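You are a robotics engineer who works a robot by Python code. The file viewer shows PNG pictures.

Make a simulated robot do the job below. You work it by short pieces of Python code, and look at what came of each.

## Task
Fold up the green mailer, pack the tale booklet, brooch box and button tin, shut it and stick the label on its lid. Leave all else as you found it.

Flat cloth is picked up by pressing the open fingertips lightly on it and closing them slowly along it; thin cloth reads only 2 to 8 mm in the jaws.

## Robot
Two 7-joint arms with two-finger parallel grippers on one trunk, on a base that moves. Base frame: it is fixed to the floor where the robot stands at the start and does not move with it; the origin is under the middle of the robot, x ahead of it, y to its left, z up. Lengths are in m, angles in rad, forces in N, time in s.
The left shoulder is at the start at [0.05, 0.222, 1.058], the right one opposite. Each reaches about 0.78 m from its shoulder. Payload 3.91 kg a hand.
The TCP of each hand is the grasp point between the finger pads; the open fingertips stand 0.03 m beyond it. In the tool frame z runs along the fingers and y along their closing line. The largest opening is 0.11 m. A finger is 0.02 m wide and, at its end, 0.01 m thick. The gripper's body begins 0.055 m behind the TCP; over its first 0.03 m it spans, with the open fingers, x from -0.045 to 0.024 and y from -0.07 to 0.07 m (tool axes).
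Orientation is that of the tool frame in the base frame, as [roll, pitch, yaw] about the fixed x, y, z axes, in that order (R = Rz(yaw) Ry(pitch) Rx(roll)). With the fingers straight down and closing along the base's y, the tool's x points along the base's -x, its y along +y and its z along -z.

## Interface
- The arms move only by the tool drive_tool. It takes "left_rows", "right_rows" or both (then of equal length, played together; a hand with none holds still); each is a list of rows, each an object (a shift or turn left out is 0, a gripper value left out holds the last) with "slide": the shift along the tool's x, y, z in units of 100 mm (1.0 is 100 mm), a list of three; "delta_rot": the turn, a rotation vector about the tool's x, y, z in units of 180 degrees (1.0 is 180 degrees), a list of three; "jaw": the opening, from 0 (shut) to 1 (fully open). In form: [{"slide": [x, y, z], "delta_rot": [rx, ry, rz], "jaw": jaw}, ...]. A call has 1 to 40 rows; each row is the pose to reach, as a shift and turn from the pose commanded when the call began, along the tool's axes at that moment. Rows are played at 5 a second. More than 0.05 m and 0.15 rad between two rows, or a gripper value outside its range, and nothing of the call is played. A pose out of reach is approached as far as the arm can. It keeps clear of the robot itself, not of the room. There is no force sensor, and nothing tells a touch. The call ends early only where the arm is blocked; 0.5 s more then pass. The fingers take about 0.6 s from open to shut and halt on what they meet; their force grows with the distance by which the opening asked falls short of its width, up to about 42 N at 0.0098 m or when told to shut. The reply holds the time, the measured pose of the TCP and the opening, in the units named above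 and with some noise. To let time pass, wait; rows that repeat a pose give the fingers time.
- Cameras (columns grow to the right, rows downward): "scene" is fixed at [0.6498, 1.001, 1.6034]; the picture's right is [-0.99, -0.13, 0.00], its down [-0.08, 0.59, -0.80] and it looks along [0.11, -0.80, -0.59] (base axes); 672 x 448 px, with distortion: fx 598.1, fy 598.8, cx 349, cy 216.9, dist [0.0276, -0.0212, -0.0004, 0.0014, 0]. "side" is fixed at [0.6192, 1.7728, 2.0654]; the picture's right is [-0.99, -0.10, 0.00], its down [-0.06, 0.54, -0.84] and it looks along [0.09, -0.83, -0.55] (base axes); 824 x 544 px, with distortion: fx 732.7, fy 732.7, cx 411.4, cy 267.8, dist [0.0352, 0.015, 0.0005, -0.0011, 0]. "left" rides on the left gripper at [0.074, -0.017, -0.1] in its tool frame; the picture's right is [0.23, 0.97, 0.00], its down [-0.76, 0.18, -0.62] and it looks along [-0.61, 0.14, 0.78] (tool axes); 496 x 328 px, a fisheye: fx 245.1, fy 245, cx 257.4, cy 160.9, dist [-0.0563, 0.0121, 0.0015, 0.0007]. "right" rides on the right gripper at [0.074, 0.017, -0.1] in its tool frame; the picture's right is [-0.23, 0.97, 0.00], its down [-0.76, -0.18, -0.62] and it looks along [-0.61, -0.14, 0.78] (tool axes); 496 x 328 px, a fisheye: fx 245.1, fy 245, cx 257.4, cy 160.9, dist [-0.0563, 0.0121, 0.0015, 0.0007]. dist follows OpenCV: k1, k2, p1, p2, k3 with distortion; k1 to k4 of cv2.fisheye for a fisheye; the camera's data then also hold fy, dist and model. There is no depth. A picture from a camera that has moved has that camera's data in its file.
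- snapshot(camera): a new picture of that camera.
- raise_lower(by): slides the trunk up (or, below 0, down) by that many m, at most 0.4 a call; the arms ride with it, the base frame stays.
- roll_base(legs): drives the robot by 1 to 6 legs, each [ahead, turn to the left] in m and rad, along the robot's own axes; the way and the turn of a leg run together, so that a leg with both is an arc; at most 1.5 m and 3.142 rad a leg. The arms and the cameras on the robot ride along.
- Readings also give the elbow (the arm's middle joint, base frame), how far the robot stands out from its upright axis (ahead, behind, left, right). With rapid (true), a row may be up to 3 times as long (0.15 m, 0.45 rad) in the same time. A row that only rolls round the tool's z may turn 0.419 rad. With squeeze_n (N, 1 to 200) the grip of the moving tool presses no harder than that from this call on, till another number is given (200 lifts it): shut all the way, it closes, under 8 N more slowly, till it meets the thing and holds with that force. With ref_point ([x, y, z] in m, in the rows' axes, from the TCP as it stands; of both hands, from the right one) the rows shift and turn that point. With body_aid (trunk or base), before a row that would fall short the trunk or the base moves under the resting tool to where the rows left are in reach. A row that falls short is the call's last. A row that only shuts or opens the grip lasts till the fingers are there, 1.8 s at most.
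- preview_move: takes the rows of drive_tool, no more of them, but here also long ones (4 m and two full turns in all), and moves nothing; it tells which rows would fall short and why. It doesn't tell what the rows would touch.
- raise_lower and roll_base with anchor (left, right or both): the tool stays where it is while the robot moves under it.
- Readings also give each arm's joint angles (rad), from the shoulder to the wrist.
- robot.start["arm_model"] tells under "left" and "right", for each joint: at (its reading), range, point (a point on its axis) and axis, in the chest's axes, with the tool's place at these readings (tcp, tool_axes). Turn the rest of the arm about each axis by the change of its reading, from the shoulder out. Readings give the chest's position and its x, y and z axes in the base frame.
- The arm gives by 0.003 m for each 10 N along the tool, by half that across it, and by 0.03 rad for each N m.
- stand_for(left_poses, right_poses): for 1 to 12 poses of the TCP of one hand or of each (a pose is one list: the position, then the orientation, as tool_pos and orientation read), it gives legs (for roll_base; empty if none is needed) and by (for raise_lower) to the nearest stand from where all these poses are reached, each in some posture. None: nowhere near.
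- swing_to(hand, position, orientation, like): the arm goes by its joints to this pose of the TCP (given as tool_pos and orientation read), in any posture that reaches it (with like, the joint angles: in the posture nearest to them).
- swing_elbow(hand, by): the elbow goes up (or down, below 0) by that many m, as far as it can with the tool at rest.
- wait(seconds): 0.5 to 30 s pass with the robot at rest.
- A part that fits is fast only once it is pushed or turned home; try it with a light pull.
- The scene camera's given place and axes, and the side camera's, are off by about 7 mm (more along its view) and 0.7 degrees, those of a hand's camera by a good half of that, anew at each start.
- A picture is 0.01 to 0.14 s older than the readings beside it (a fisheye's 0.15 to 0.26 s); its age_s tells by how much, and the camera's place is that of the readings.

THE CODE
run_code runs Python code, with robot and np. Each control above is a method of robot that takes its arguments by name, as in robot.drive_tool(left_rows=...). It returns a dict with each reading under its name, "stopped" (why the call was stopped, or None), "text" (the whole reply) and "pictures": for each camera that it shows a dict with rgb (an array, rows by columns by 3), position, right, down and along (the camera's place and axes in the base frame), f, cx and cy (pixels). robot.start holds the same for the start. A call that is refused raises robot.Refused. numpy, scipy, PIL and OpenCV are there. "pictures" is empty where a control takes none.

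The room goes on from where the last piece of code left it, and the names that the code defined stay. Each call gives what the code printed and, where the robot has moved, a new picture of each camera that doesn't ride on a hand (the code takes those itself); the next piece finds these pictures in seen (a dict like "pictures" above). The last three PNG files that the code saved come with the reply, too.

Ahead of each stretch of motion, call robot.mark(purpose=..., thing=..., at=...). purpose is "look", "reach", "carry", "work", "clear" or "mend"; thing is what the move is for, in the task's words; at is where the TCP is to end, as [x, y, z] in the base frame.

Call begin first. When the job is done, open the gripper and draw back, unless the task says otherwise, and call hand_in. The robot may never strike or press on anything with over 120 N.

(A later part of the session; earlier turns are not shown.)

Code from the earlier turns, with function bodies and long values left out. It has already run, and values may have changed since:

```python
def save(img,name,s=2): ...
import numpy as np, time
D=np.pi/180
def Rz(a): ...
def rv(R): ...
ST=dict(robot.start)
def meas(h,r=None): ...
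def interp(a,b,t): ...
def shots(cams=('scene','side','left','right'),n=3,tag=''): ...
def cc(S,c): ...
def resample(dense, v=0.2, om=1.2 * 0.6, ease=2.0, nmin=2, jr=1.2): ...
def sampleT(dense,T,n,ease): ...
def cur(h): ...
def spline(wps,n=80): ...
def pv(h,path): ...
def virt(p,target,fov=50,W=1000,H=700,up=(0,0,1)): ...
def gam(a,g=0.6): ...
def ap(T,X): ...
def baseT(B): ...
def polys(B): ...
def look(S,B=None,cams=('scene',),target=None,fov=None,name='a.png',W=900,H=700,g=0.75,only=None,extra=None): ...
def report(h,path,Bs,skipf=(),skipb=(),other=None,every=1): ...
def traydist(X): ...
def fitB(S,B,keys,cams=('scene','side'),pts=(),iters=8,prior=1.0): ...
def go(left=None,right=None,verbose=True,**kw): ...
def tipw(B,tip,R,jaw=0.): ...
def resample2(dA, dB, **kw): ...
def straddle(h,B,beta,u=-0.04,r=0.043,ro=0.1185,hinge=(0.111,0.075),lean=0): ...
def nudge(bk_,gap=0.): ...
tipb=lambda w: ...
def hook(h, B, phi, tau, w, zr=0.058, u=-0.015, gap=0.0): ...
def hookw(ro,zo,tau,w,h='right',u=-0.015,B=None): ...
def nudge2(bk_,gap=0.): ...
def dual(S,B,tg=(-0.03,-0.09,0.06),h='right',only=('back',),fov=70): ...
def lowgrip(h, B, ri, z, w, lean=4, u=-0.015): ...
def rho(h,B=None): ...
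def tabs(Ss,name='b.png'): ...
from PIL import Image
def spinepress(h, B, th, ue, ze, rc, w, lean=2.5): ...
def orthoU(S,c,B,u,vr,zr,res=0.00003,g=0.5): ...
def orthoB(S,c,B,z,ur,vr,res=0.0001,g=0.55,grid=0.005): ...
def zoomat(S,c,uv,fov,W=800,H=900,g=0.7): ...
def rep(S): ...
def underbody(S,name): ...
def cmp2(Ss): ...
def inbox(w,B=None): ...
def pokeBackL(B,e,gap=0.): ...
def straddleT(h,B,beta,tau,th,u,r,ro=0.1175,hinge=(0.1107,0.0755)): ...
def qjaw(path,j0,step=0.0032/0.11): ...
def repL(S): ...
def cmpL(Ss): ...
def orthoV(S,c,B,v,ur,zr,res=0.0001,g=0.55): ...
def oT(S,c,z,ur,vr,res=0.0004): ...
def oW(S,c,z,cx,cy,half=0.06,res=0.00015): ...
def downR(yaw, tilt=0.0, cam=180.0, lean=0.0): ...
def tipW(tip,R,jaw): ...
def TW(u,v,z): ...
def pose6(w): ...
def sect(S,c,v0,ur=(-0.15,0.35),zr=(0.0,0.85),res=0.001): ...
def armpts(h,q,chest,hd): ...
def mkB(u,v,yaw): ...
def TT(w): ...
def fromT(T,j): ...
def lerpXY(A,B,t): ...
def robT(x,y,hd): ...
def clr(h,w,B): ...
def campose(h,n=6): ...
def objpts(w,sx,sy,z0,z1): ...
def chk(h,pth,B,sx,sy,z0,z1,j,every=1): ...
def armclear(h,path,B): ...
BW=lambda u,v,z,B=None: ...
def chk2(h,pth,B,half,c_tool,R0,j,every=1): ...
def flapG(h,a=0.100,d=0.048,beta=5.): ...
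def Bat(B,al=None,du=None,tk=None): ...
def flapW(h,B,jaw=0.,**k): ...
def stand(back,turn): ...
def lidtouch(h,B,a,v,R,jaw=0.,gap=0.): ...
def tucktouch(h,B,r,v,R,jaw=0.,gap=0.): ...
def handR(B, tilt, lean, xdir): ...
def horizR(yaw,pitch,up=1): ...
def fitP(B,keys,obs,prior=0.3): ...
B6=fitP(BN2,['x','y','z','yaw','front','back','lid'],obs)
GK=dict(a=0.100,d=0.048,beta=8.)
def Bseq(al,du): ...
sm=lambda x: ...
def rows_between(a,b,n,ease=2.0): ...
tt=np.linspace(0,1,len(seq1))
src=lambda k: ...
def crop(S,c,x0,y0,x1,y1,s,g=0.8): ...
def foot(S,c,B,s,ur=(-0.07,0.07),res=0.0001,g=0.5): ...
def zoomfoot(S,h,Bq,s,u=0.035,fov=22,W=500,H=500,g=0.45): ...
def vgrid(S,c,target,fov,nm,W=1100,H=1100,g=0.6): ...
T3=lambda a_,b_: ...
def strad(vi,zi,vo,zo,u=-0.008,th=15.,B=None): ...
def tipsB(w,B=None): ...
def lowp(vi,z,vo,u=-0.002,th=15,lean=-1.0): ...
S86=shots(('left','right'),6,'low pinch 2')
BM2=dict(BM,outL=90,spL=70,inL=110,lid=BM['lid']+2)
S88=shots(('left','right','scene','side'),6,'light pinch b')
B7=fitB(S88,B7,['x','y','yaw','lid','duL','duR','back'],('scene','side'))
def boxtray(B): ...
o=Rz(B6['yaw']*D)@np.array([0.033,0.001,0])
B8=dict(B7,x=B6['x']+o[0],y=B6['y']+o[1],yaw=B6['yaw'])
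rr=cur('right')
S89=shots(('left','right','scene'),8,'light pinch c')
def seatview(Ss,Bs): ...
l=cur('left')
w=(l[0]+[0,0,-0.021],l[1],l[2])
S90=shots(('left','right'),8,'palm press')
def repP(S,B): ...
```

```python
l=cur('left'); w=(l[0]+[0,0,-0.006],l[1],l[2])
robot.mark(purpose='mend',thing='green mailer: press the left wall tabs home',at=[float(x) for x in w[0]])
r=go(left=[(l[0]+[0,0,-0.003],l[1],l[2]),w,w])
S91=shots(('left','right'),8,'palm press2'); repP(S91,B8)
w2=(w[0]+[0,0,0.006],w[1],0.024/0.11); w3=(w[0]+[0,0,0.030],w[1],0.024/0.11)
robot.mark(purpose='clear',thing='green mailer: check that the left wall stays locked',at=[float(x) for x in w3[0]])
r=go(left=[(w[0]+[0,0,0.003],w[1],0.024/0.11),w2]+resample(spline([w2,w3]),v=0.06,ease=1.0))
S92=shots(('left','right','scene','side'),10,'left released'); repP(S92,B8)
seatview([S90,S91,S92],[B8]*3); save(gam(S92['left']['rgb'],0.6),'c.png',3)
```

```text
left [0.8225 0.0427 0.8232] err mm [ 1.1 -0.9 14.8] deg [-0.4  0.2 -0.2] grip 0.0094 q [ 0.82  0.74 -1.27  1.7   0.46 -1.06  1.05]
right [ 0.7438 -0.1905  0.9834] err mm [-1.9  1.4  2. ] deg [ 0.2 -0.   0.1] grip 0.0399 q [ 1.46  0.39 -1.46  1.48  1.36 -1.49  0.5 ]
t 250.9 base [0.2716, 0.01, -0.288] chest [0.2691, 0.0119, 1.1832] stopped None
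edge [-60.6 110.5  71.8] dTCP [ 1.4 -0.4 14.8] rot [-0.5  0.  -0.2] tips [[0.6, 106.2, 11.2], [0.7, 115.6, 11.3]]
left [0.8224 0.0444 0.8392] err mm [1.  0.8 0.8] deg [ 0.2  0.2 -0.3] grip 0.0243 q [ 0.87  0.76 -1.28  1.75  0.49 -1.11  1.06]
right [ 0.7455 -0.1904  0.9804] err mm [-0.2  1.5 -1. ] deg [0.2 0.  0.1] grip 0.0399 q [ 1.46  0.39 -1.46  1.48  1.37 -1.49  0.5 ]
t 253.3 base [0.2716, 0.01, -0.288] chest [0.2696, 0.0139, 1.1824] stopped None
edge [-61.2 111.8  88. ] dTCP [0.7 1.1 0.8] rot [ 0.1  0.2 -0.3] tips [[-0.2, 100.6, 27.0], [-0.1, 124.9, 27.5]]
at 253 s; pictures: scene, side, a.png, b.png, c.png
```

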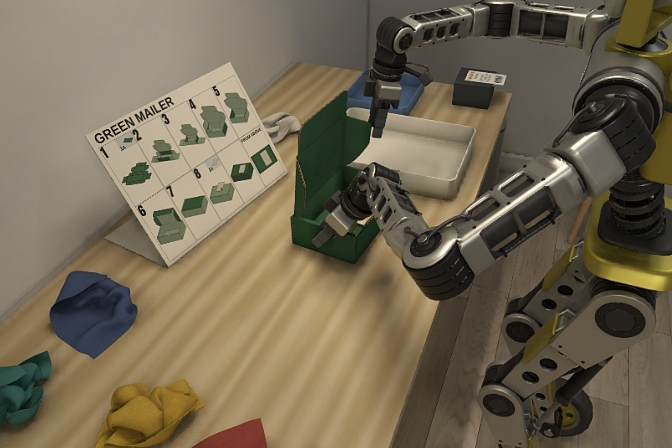

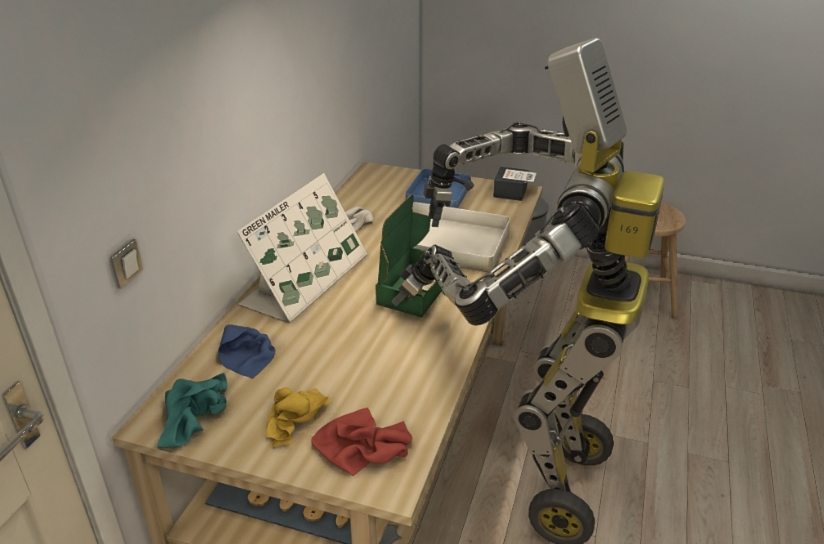

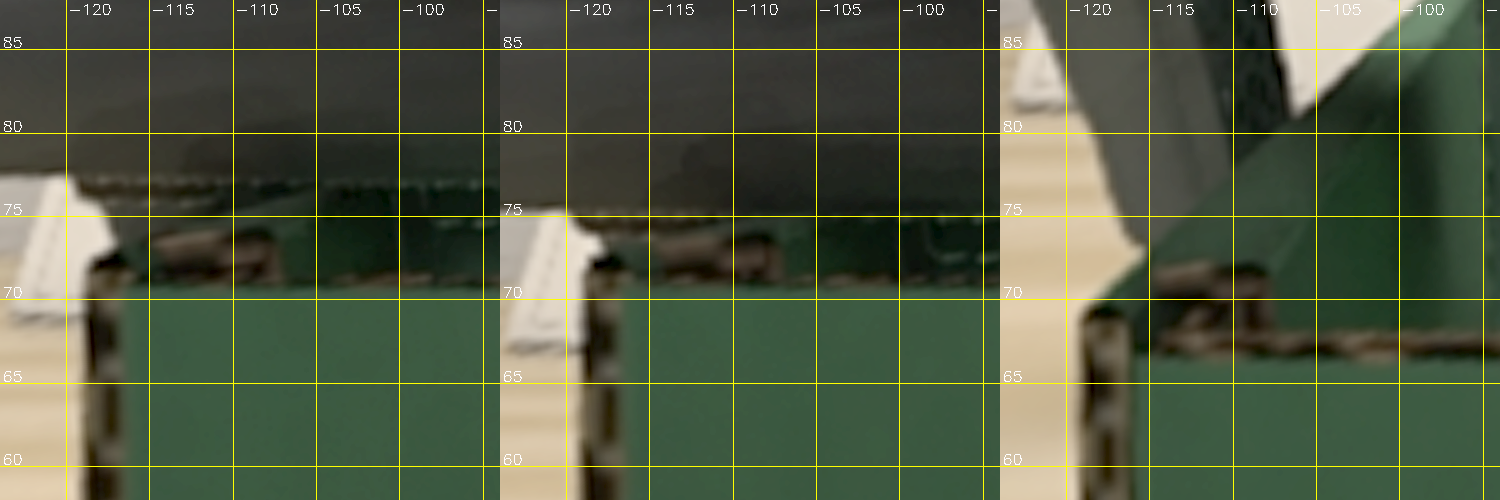

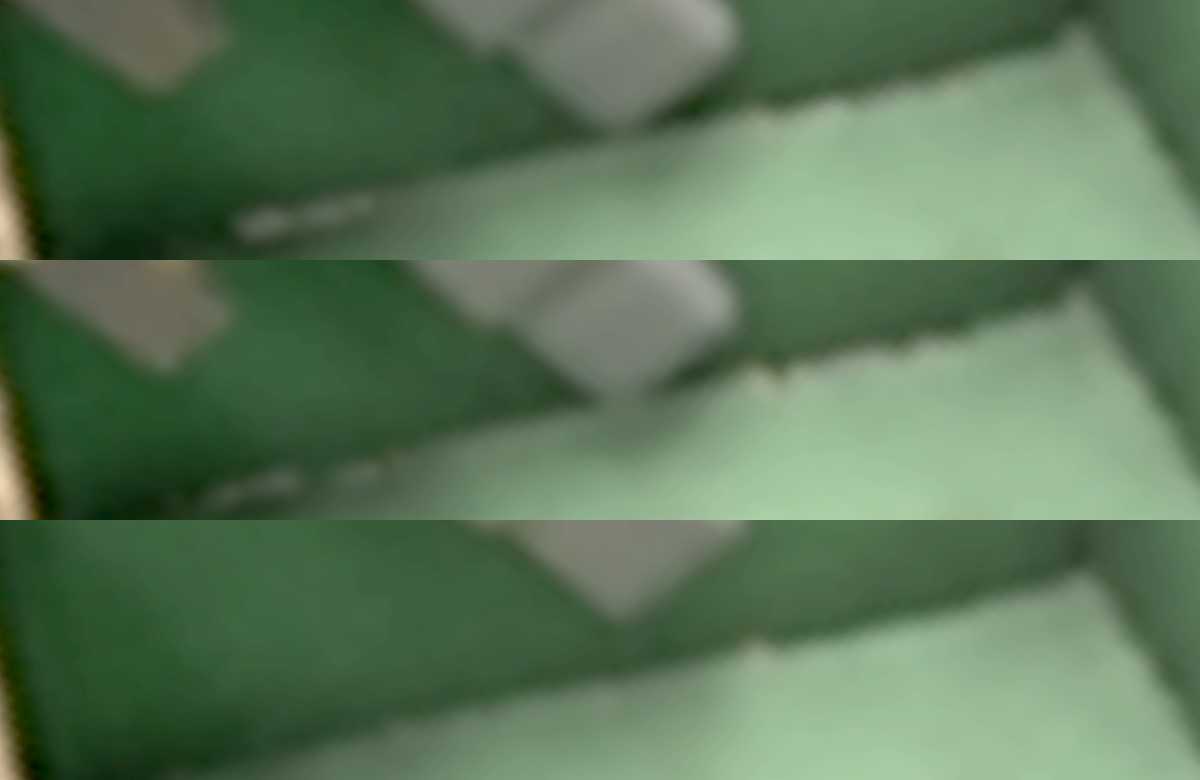

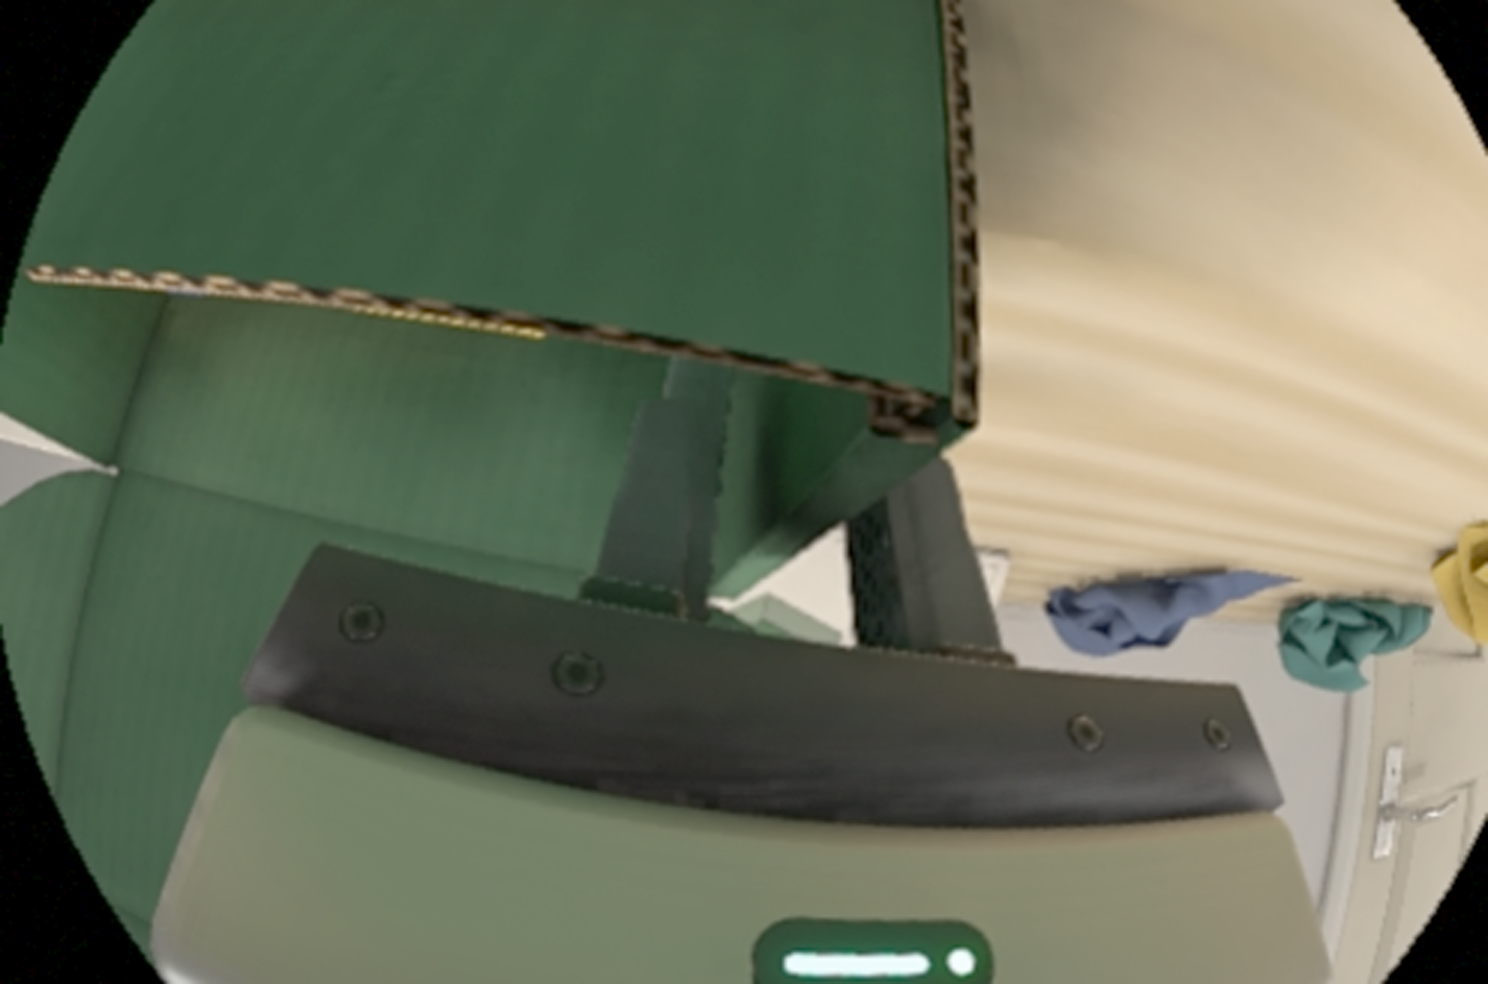

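```python
B9=dict(B8,spL=87,inL=93,outL=90,outR=90,spR=83,inR=97,back=89,lid=6,duL=46,duR=48)
B9=fitB(S92,B9,['x','y','yaw','lid','duL','duR','back','tuck'],('scene','side'))
R_=vgrid(S92,'right',BW(0.02,-0.01,0.06,B9),66,'a.png',1100,1100)
look(S92,B9,('scene',),target=BW(0.02,0.0,0.1,B9),fov=19,name='c.png',W=1000,H=1000,g=0.6)
look(S92,B9,('right','left'),target=BW(0.02,0.0,0.07,B9),fov=85,name='b.png',W=800,H=800,g=0.6)
```

```text
{'x': (0.7914, 0.0004), 'y': (-0.0684, 0.0005), 'yaw': (-20.1, 0.2), 'lid': (4.4, 0.6), 'duL': (45.1, 14.0), 'duR': (41.6, 1.7), 'back': (92.5, 0.4), 'tuck': (0.1, 0.8)}
at 253 s; pictures: a.png, c.png, b.png
```

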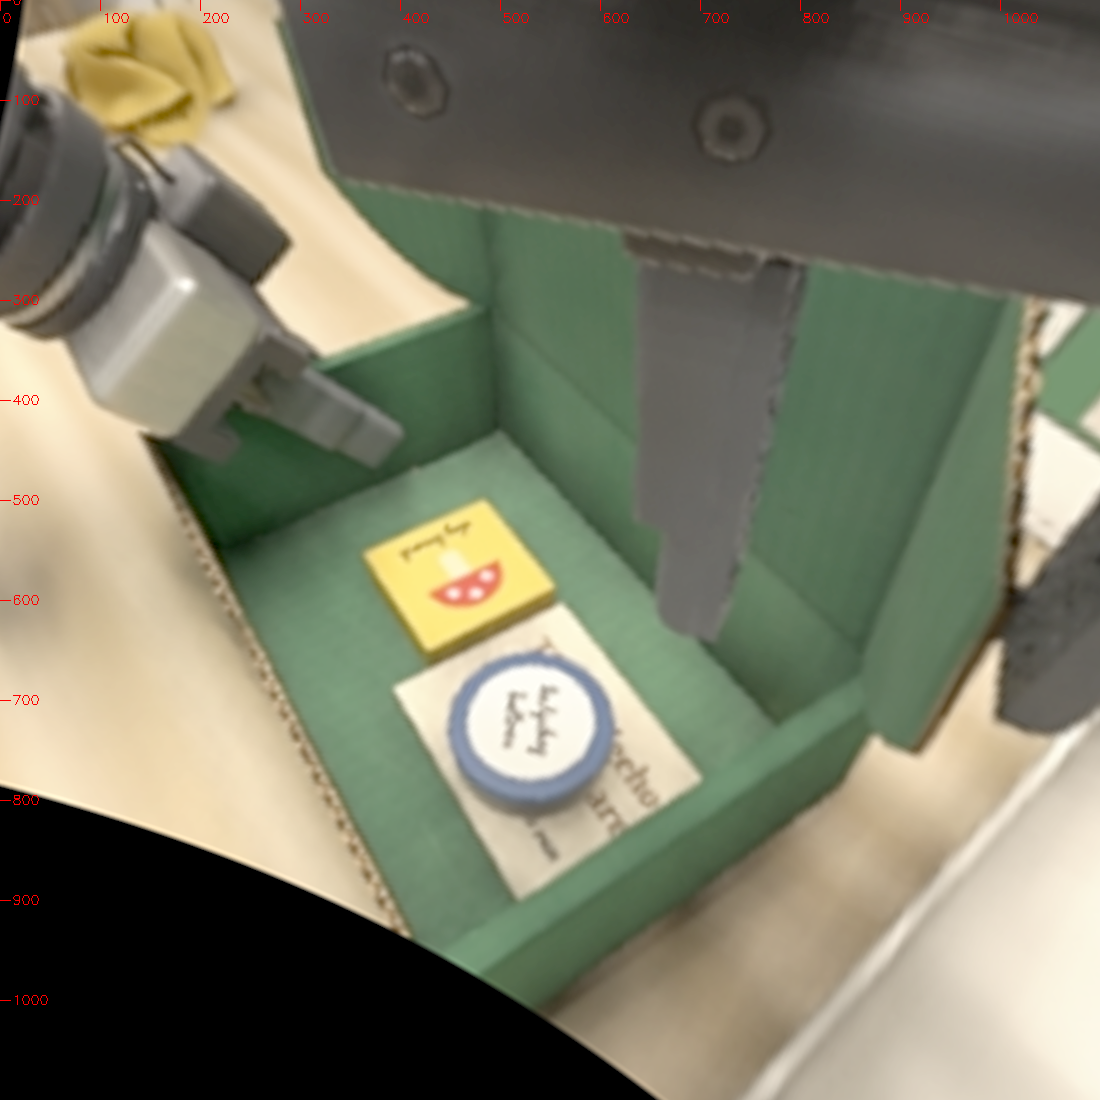

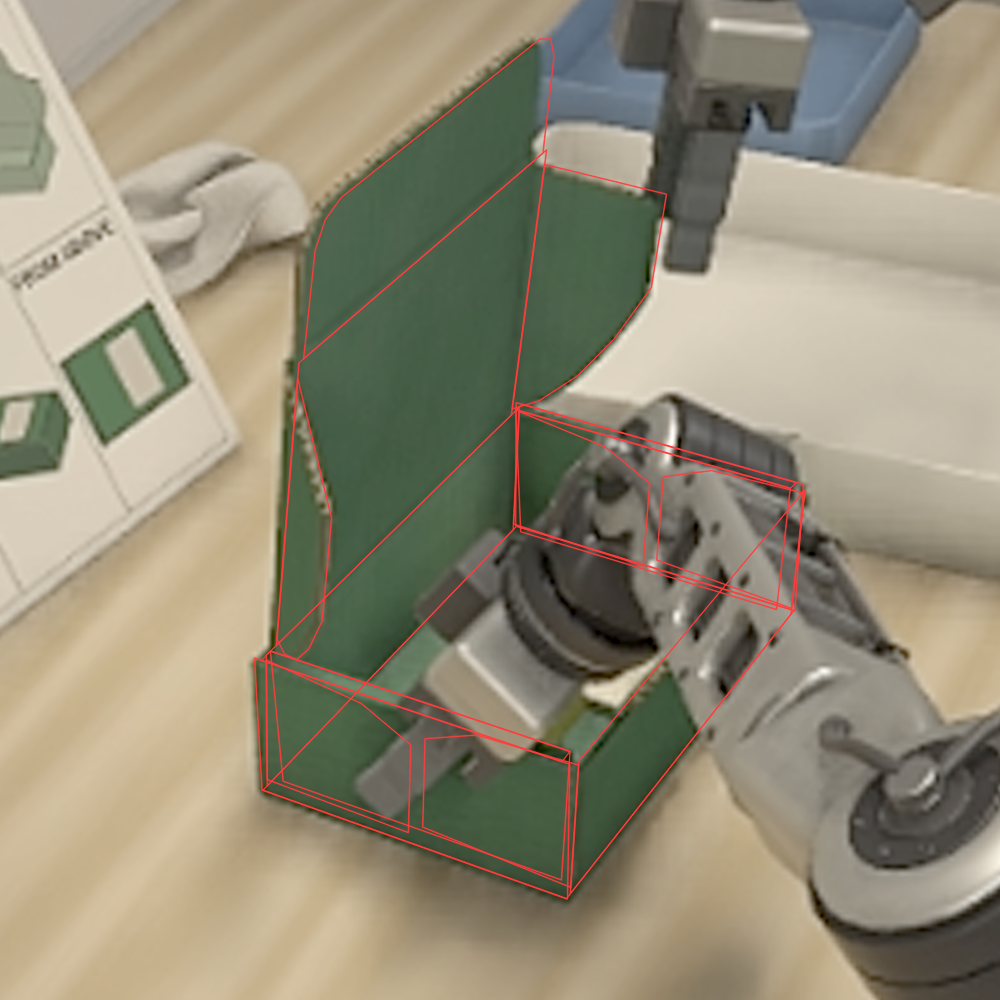

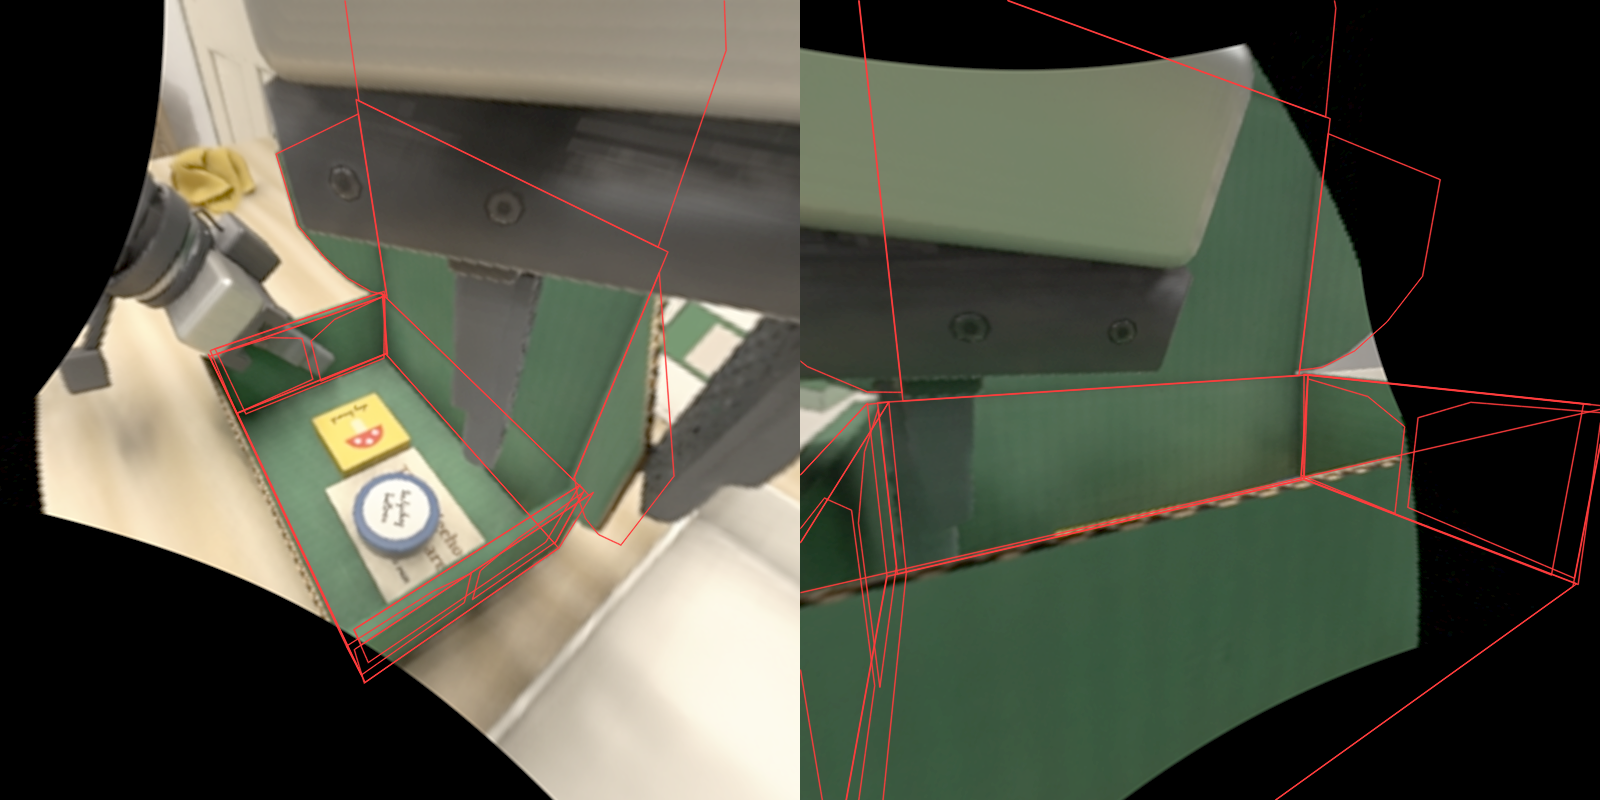

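```python
obs=[(R_,(499,432),'base',(72.85,107.85,1.15)),(R_,(225,553),'base',(-72.85,107.85,1.15)),(R_,(143,436),'front',(-145,112.5,0)),(R_,(838,785),'base',(74.5,-117.15,-1.15)),
     (R_,(917,750),'duR',(210,-167,0)),(R_,(1008,612),'duR',(261,-167,0)),(R_,(326,172),'duL',(210,167,0)),(R_,(492,318),'lid',(145.5,104.5,1.15)),(R_,(862,652),'lid',(145.5,-104.5,1.15))]
Bq=dict(B9,x=B8['x'],y=B8['y'],yaw=B8['yaw'],back=90.5,lid=6.4,duR=45,duL=45)
BA=fitP(Bq,['x','y','yaw','back','lid','duR','duL','front'],obs,prior=0.6)
print(B8['x'],B8['y'],B8['yaw'])
look(S92,BA,('right','left'),target=BW(0.02,0.0,0.07,BA),fov=85,name='b.png',W=800,H=800,g=0.6)
look(S92,BA,('scene',),target=BW(0.02,0.0,0.1,BA),fov=19,name='c.png',W=1000,H=1000,g=0.6)
```

```text
{'x': 0.7911, 'y': -0.067, 'yaw': -19.4, 'back': 91.6, 'lid': 3.9, 'duR': 49.9, 'duL': 47.4, 'front': 85.8}
[[5.0, -3.0], [-6.0, 1.0], [-1.0, -3.0], [2.0, 0.0], [0.0, 3.0], [0.0, -1.0], [-7.0, -5.0], [6.0, -6.0], [2.0, 0.0]]
0.7939323539146469 -0.06452477909582703 -19.517846841205337
at 253 s; pictures: b.png, c.png
```

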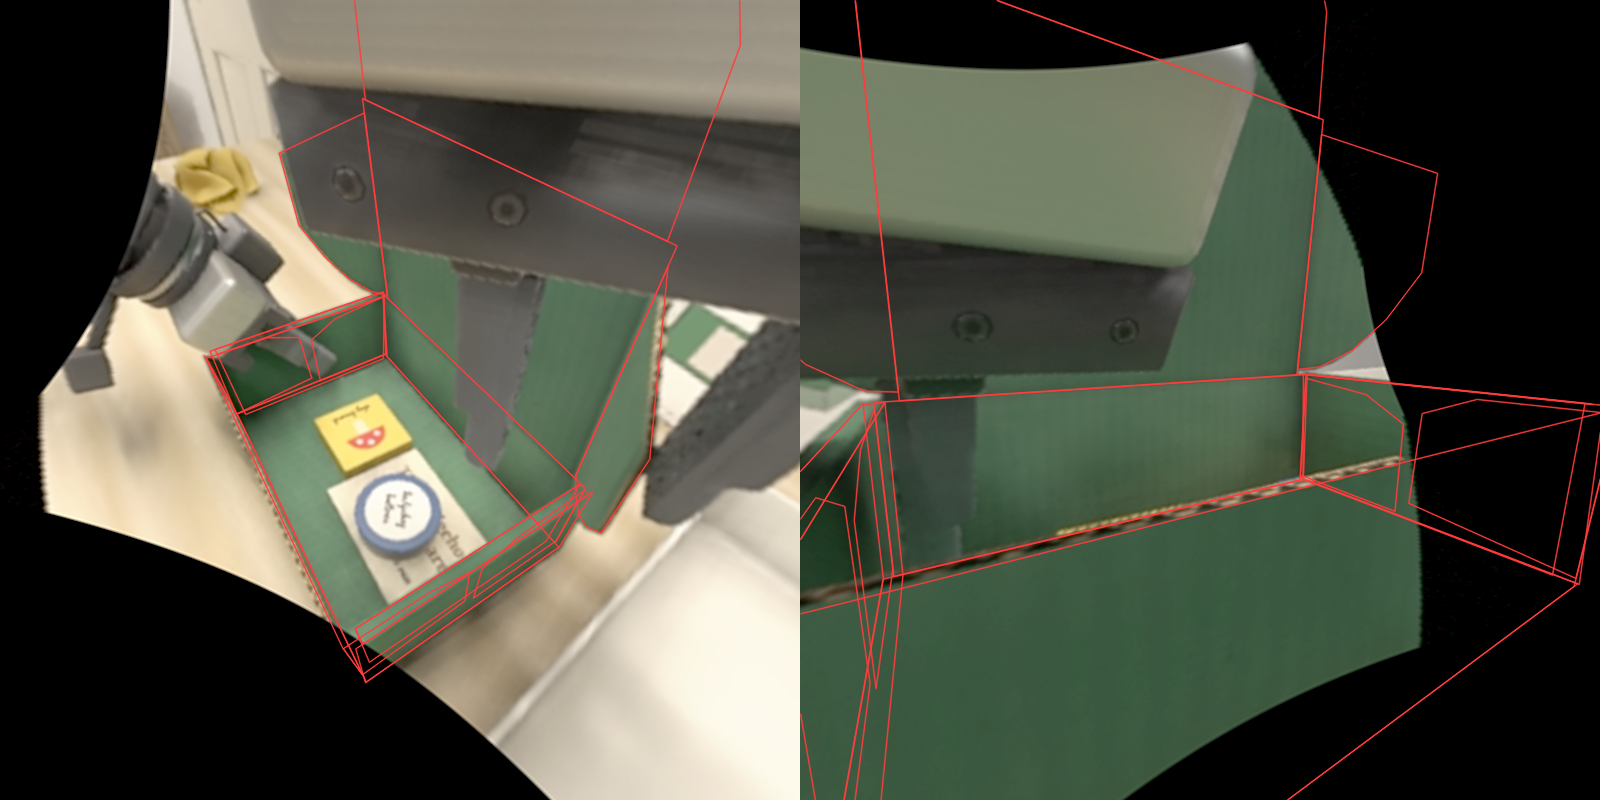

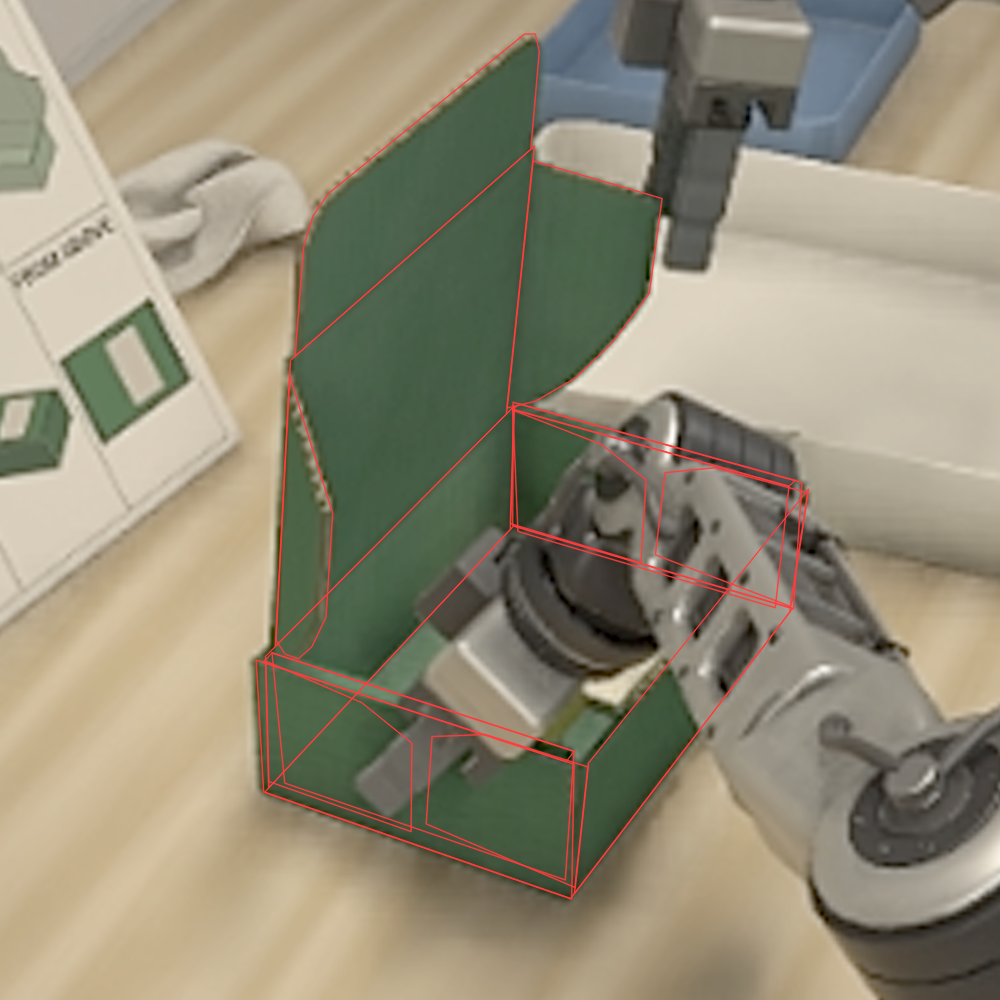

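```python
o=Rz(BA['yaw']*D)@np.array([0,0.001,0]); BA=dict(BA,x=BA['x']+o[0],y=BA['y']+o[1],front=87.5,back=90.8,lid=4.8)
gL,gR=flapW('left',BA,0.28,**GK),flapW('right',BA,0.28,**GK)
preL=(gL[0]-0.042*gL[1][:,2],gL[1],0.28)
l=cur('left')
w1=(l[0]+[0,0,0.045]-0.012*l[1][:,2],l[1],l[2])
w2=tipw(BA,[-0.018,0.122,0.15],interp(l,preL,0.45)[1],0.26)
w3=tipw(BA,[-0.002,0.140,0.212],interp(l,preL,0.9)[1],0.28)
pl=qjaw(resample(spline([l,w1,w2,w3,preL,gL],200),v=0.14),l[2]); print(len(pl)); pv('left',pl)
report('left',pl,BA,skipf=('base',))
rr=cur('right'); pr=resample(spline([rr,(gR[0],gR[1],rr[2])]),v=0.03); pr[-1]=gR; print(len(pr)); pv('right',pr)
report('right',pr,BA)
```

```text
12
preview: every row is in reach
 0 fing inL 5 body spL 21 table 34 tray 221 wr 0.40
 1 fing inL 6 body duL 26 table 55 tray 225 wr 0.39
 2 fing spL 10 body duL 28 table 82 tray 233 wr 0.38
 3 fing duL 20 body duL 39 table 106 tray 252 wr 0.37
 4 fing duL 18 body duL 58 table 129 tray 263 wr 0.37
 5 fing duL 17 body tuck 70 table 154 tray 275 wr 0.37
 6 fing duL 13 body tuck 65 table 180 tray 290 wr 0.39
 7 fing duL 28 body tuck 62 table 203 tray 307 wr 0.41
 8 fing duL 27 body tuck 50 table 208 tray 312 wr 0.44
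 9 fing duL 13 body tuck 28 table 192 tray 301 wr 0.46
10 fing duL 13 body tuck 19 table 172 tray 291 wr 0.46
11 fing duL 13 body tuck 18 table 165 tray 288 wr 0.47
6
preview: every row is in reach
 0 fing duR 1 body tuck 28 table 169 tray 105 wr 0.46
 1 fing duR 4 body tuck 26 table 168 tray 105 wr 0.46
 2 fing duR 9 body tuck 23 table 167 tray 104 wr 0.47
 3 fing duR 13 body tuck 20 table 166 tray 103 wr 0.47
 4 fing duR 17 body tuck 18 table 165 tray 103 wr 0.47
 5 fing duR 13 body tuck 17 table 165 tray 103 wr 0.47
at 253 s; pictures: scene, side
```

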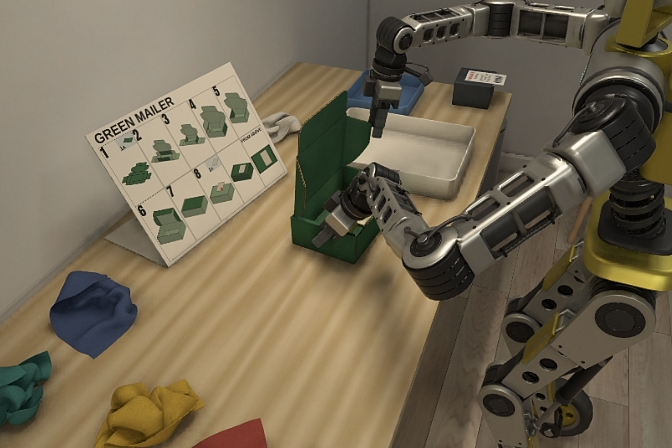

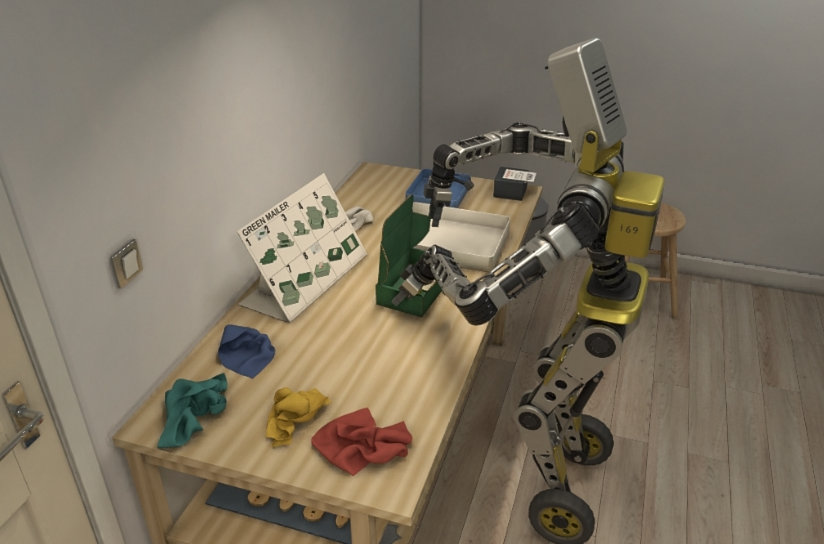

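```python
pl=qjaw(resample(spline([l,w1,w2,w3,preL,gL],200),v=0.12),l[2])
robot.mark(purpose='reach',thing='mailer dust flaps',at=[float(x) for x in gL[0]])
r=go(left=pl,right=[rr]*(len(pl)-len(pr))+pr,squeeze_n=15)
S93=shots(('left','right','scene'),6,'around flaps 2')
look(S93,BA,('left','right'),target=BW(0.02,0.0,0.07,BA),fov=85,name='b.png',W=800,H=800,g=0.6)
L_=vgrid(S93,'left',BW(0.02,0.02,0.06,BA),66,'a.png',1100,1100); R_=vgrid(S93,'right',BW(0.02,-0.02,0.06,BA),66,'c.png',1100,1100)
```

```text
left [0.8601 0.0592 0.9785] err mm [ 1.4  0.7 -0.1] deg [-0.2  0.   0.1] grip 0.0304 q [ 1.3   0.71 -1.2   1.46  1.3  -1.51 -0.1 ]
right [ 0.7651 -0.2017  0.9782] err mm [ 0.1  1.5 -0.3] deg [ 0.1 -0.1 -0.2] grip 0.0307 q [ 1.46  0.39 -1.46  1.44  1.32 -1.44  0.39]
t 256.8 base [0.2716, 0.01, -0.288] chest [0.2716, 0.0113, 1.1791] stopped None
at 257 s; pictures: scene, side, b.png, a.png, c.png
```

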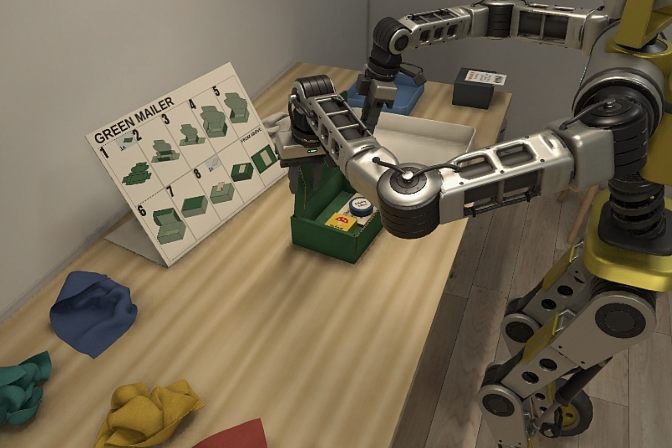

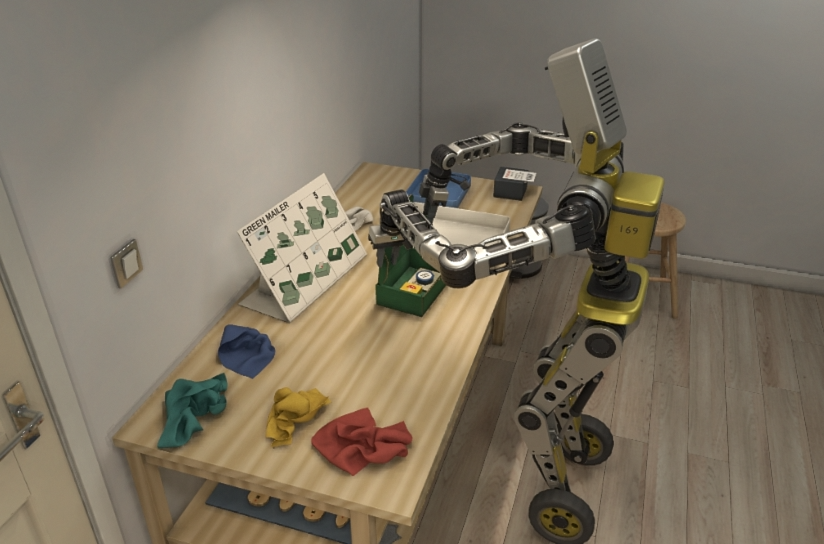

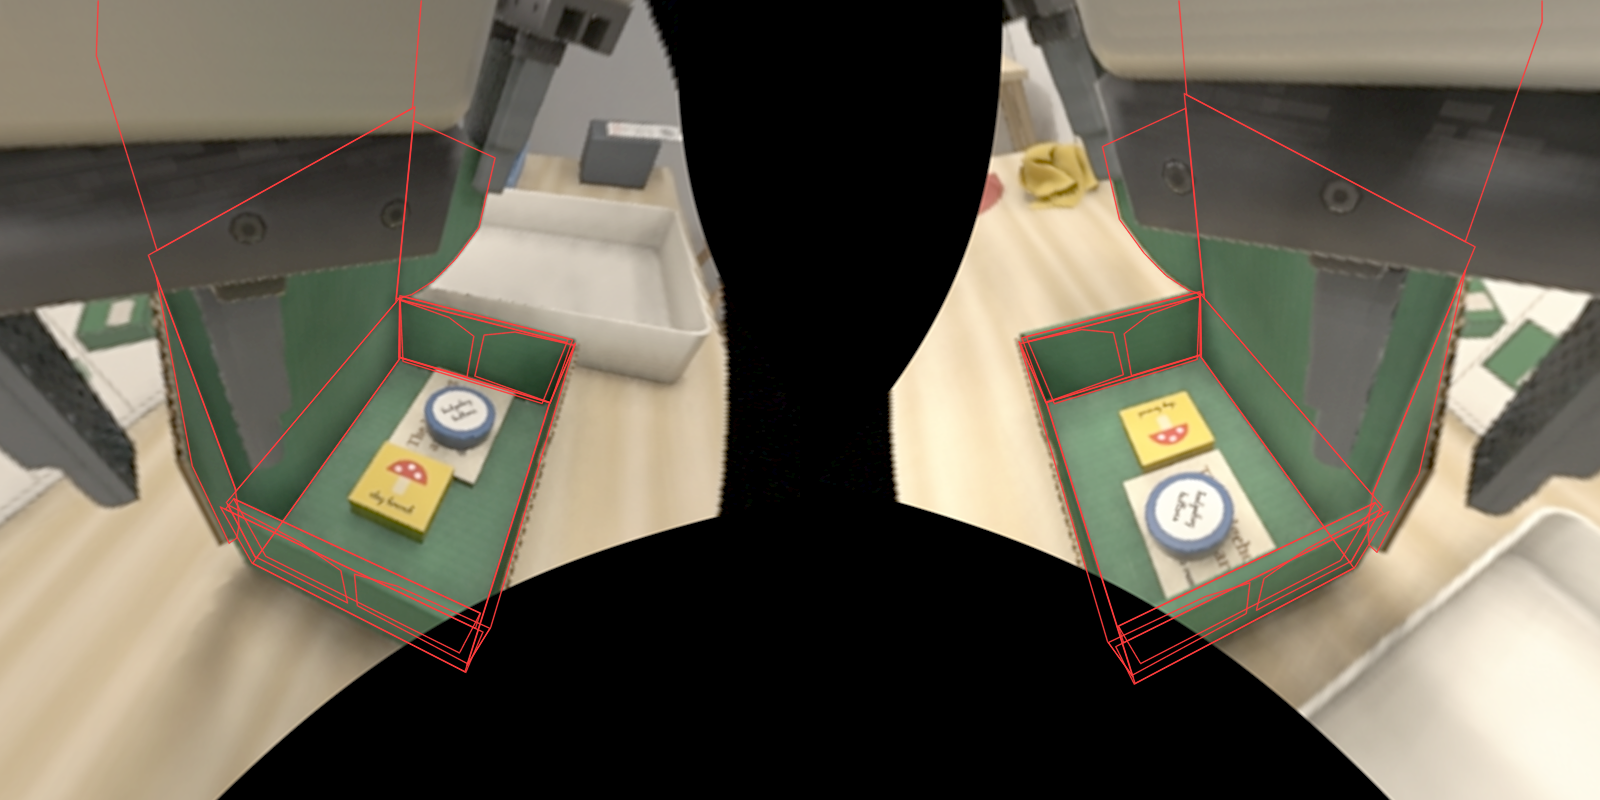

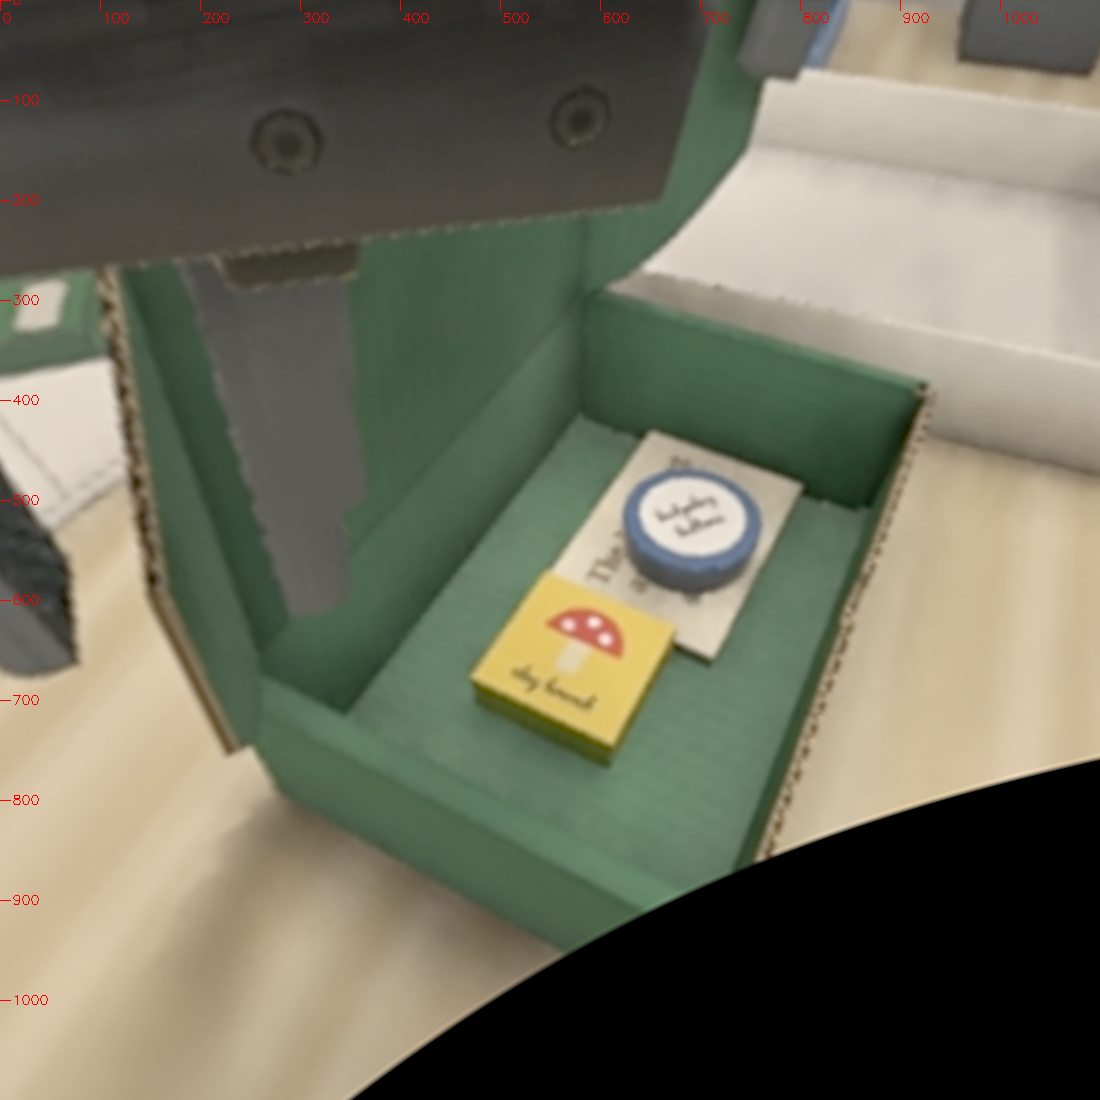

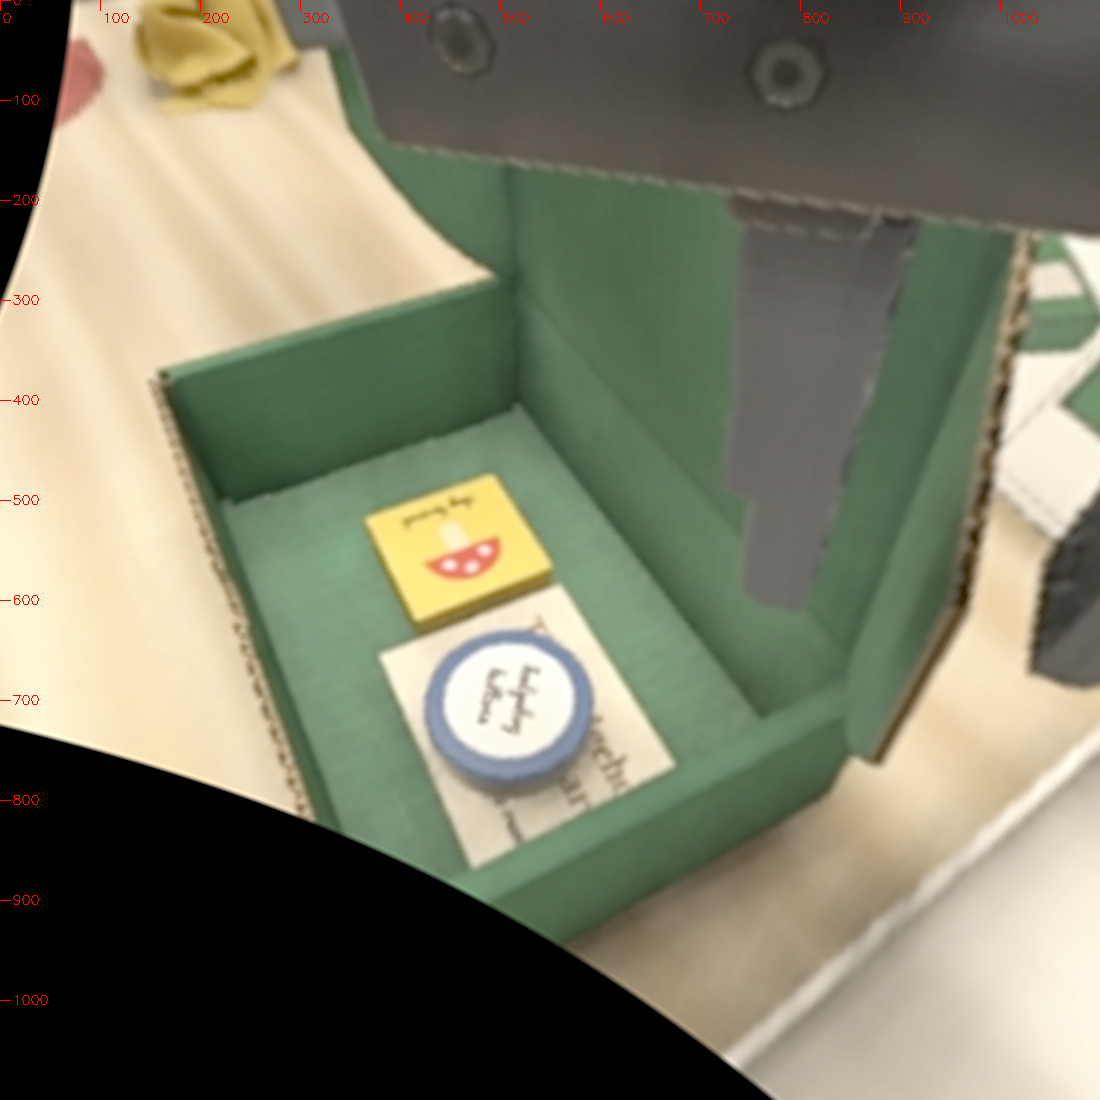

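```python
obs=[(R_,(518,405),'base',(72.85,107.85,1.15)),(R_,(222,500),'base',(-72.85,107.85,1.15)),(R_,(152,380),'front',(-145,112.5,0)),(R_,(825,795),'base',(74.5,-117.15,-1.15)),
     (R_,(876,762),'duR',(210,-167,0)),(R_,(962,610),'duR',(261,-167,0)),(R_,(347,125),'duL',(210,167,0)),(R_,(517,285),'lid',(145.5,104.5,1.15)),
     (L_,(582,413),'base',(72.85,-107.85,1.15)),(L_,(872,508),'base',(-72.85,-107.85,1.15)),(L_,(931,396),'front',(-145,-112.5,0)),(L_,(282,793),'base',(74.5,117.15,-1.15)),
     (L_,(232,752),'duL',(210,167,0)),(L_,(153,598),'duL',(261,167,0)),(L_,(749,148),'duR',(210,-167,0)),(L_,(584,298),'lid',(145.5,-104.5,1.15))]
BA2=fitP(BA,['x','y','yaw','back','lid','duR','duL','front'],obs,prior=0.6); print(BA['x'],BA['y'],BA['yaw'])
for h in('left','right'):
    g=flapW(h,BA2,0,**GK); p,R=meas(h); print(h,(R.T@(g[0]-p)*1e3).round(1),(R.T@rv(g[1]@R.T)/D).round(1))
```

```text
{'x': 0.7915, 'y': -0.0647, 'yaw': -19.9, 'back': 91.7, 'lid': 2.5, 'duR': 47.2, 'duL': 47.0, 'front': 86.6}
[[5.0, 5.0], [4.0, 11.0], [2.0, 3.0], [-5.0, 4.0], [-3.0, 2.0], [0.0, -1.0], [0.0, -0.0], [1.0, 4.0], [-6.0, 6.0], [-7.0, 11.0], [2.0, -1.0], [1.0, 2.0], [1.0, -1.0], [-0.0, 1.0], [-3.0, -4.0], [-4.0, 3.0]]
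0.7914156264947744 -0.06604179378601661 -19.399085678150357
left [-1.5  1.5 -0.9] [1.  1.2 0.8]
right [-0.8 -3.4 -1.3] [-1.2  1.2 -2.4]
at 257 s; pictures: none, as the robot has not moved
```

```python
BA2=dict(BA2,back=91.0,lid=3.4,duL=47.2,duR=47.8,y=BA2['y']-0.0005,yaw=-19.7)
alA=4.4
def seqA(t0,t1,n=80):
    o=[]
    for t in np.linspace(t0,t1,n):
        du=47.5+50.5*min(t/0.5,1.0); al=alA+9*min(t/0.5,1)**2+(0 if t<0.5 else (t-0.5)/0.5*37.6)
        o.append(Bat(BA2,al,du))
    return o
sq=seqA(0,0.76); print(sq[-1]['lid']+1)
gL,gR=flapW('left',BA2,0.,**GK),flapW('right',BA2,0.,**GK)
dl=[flapW('left',B,0.,**GK) for B in sq]; dr=[flapW('right',B,0.,**GK) for B in sq]
pl,pr=resample2(dl,dr) if False else (sampleT(dl,tt,15,2.5),sampleT(dr,tt,15,2.5))
print(max(np.linalg.norm(rv(b[1]@a[1].T)) for a,b in zip([gL]+pl,pl)))
robot.mark(purpose='work',thing='mailer dust flaps',at=[float(x) for x in pr[-1][0]])
r=go(left=[(gL[0],gL[1],0.2),gL],right=[(gR[0],gR[1],0.2),gR],squeeze_n=15)
if 0.001<min(ST['left_grip_width'],ST['right_grip_width']) and max(ST['left_grip_width'],ST['right_grip_width'])<0.005:
    r=go(left=pl,right=pr)
S94=shots(('left','right','scene'),3,'flaps entering')
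Image.fromarray(np.hstack([gam(S94['left']['rgb'],0.6),gam(S94['right']['rgb'],0.6)])).resize((1688,558),Image.BICUBIC).save('a.png')
look(S94,None,('scene',),target=BW(0.02,0.04,0.09,BA2),fov=16,name='c.png',W=900,H=900,g=0.6)
```

```text
32.952
0.11143407790527088
left [0.8619 0.0593 0.9797] err mm [0.  1.1 0. ] deg [ 0.2  0.1 -0.2] grip 0.0023 q [ 1.31  0.69 -1.2   1.42  1.31 -1.53 -0.13]
right [ 0.7652 -0.2033  0.9805] err mm [-2.1  1.5  0.8] deg [-0.2 -0.   0.3] grip 0.0022 q [ 1.46  0.38 -1.46  1.4   1.34 -1.46  0.33]
t 259.8 base [0.2716, 0.01, -0.288] chest [0.2715, 0.0114, 1.1791] stopped None
left [0.7853 0.0404 0.9355] err mm [-0.2  0.2  1.5] deg [-0.1 -0.1 -0. ] grip 0.0023 q [ 0.98  0.86 -1.27  2.08  0.51 -1.32  1.32]
right [ 0.72   -0.1424  0.9348] err mm [0.  0.5 0.8] deg [ 0.  -0.   0.4] grip 0.0022 q [ 1.33  0.32 -1.68  1.86  0.59 -1.54  1.81]
t 263.1 base [0.2716, 0.01, -0.288] chest [0.2708, 0.0116, 1.1828] stopped None
at 263 s; pictures: scene, side, a.png, c.png
```

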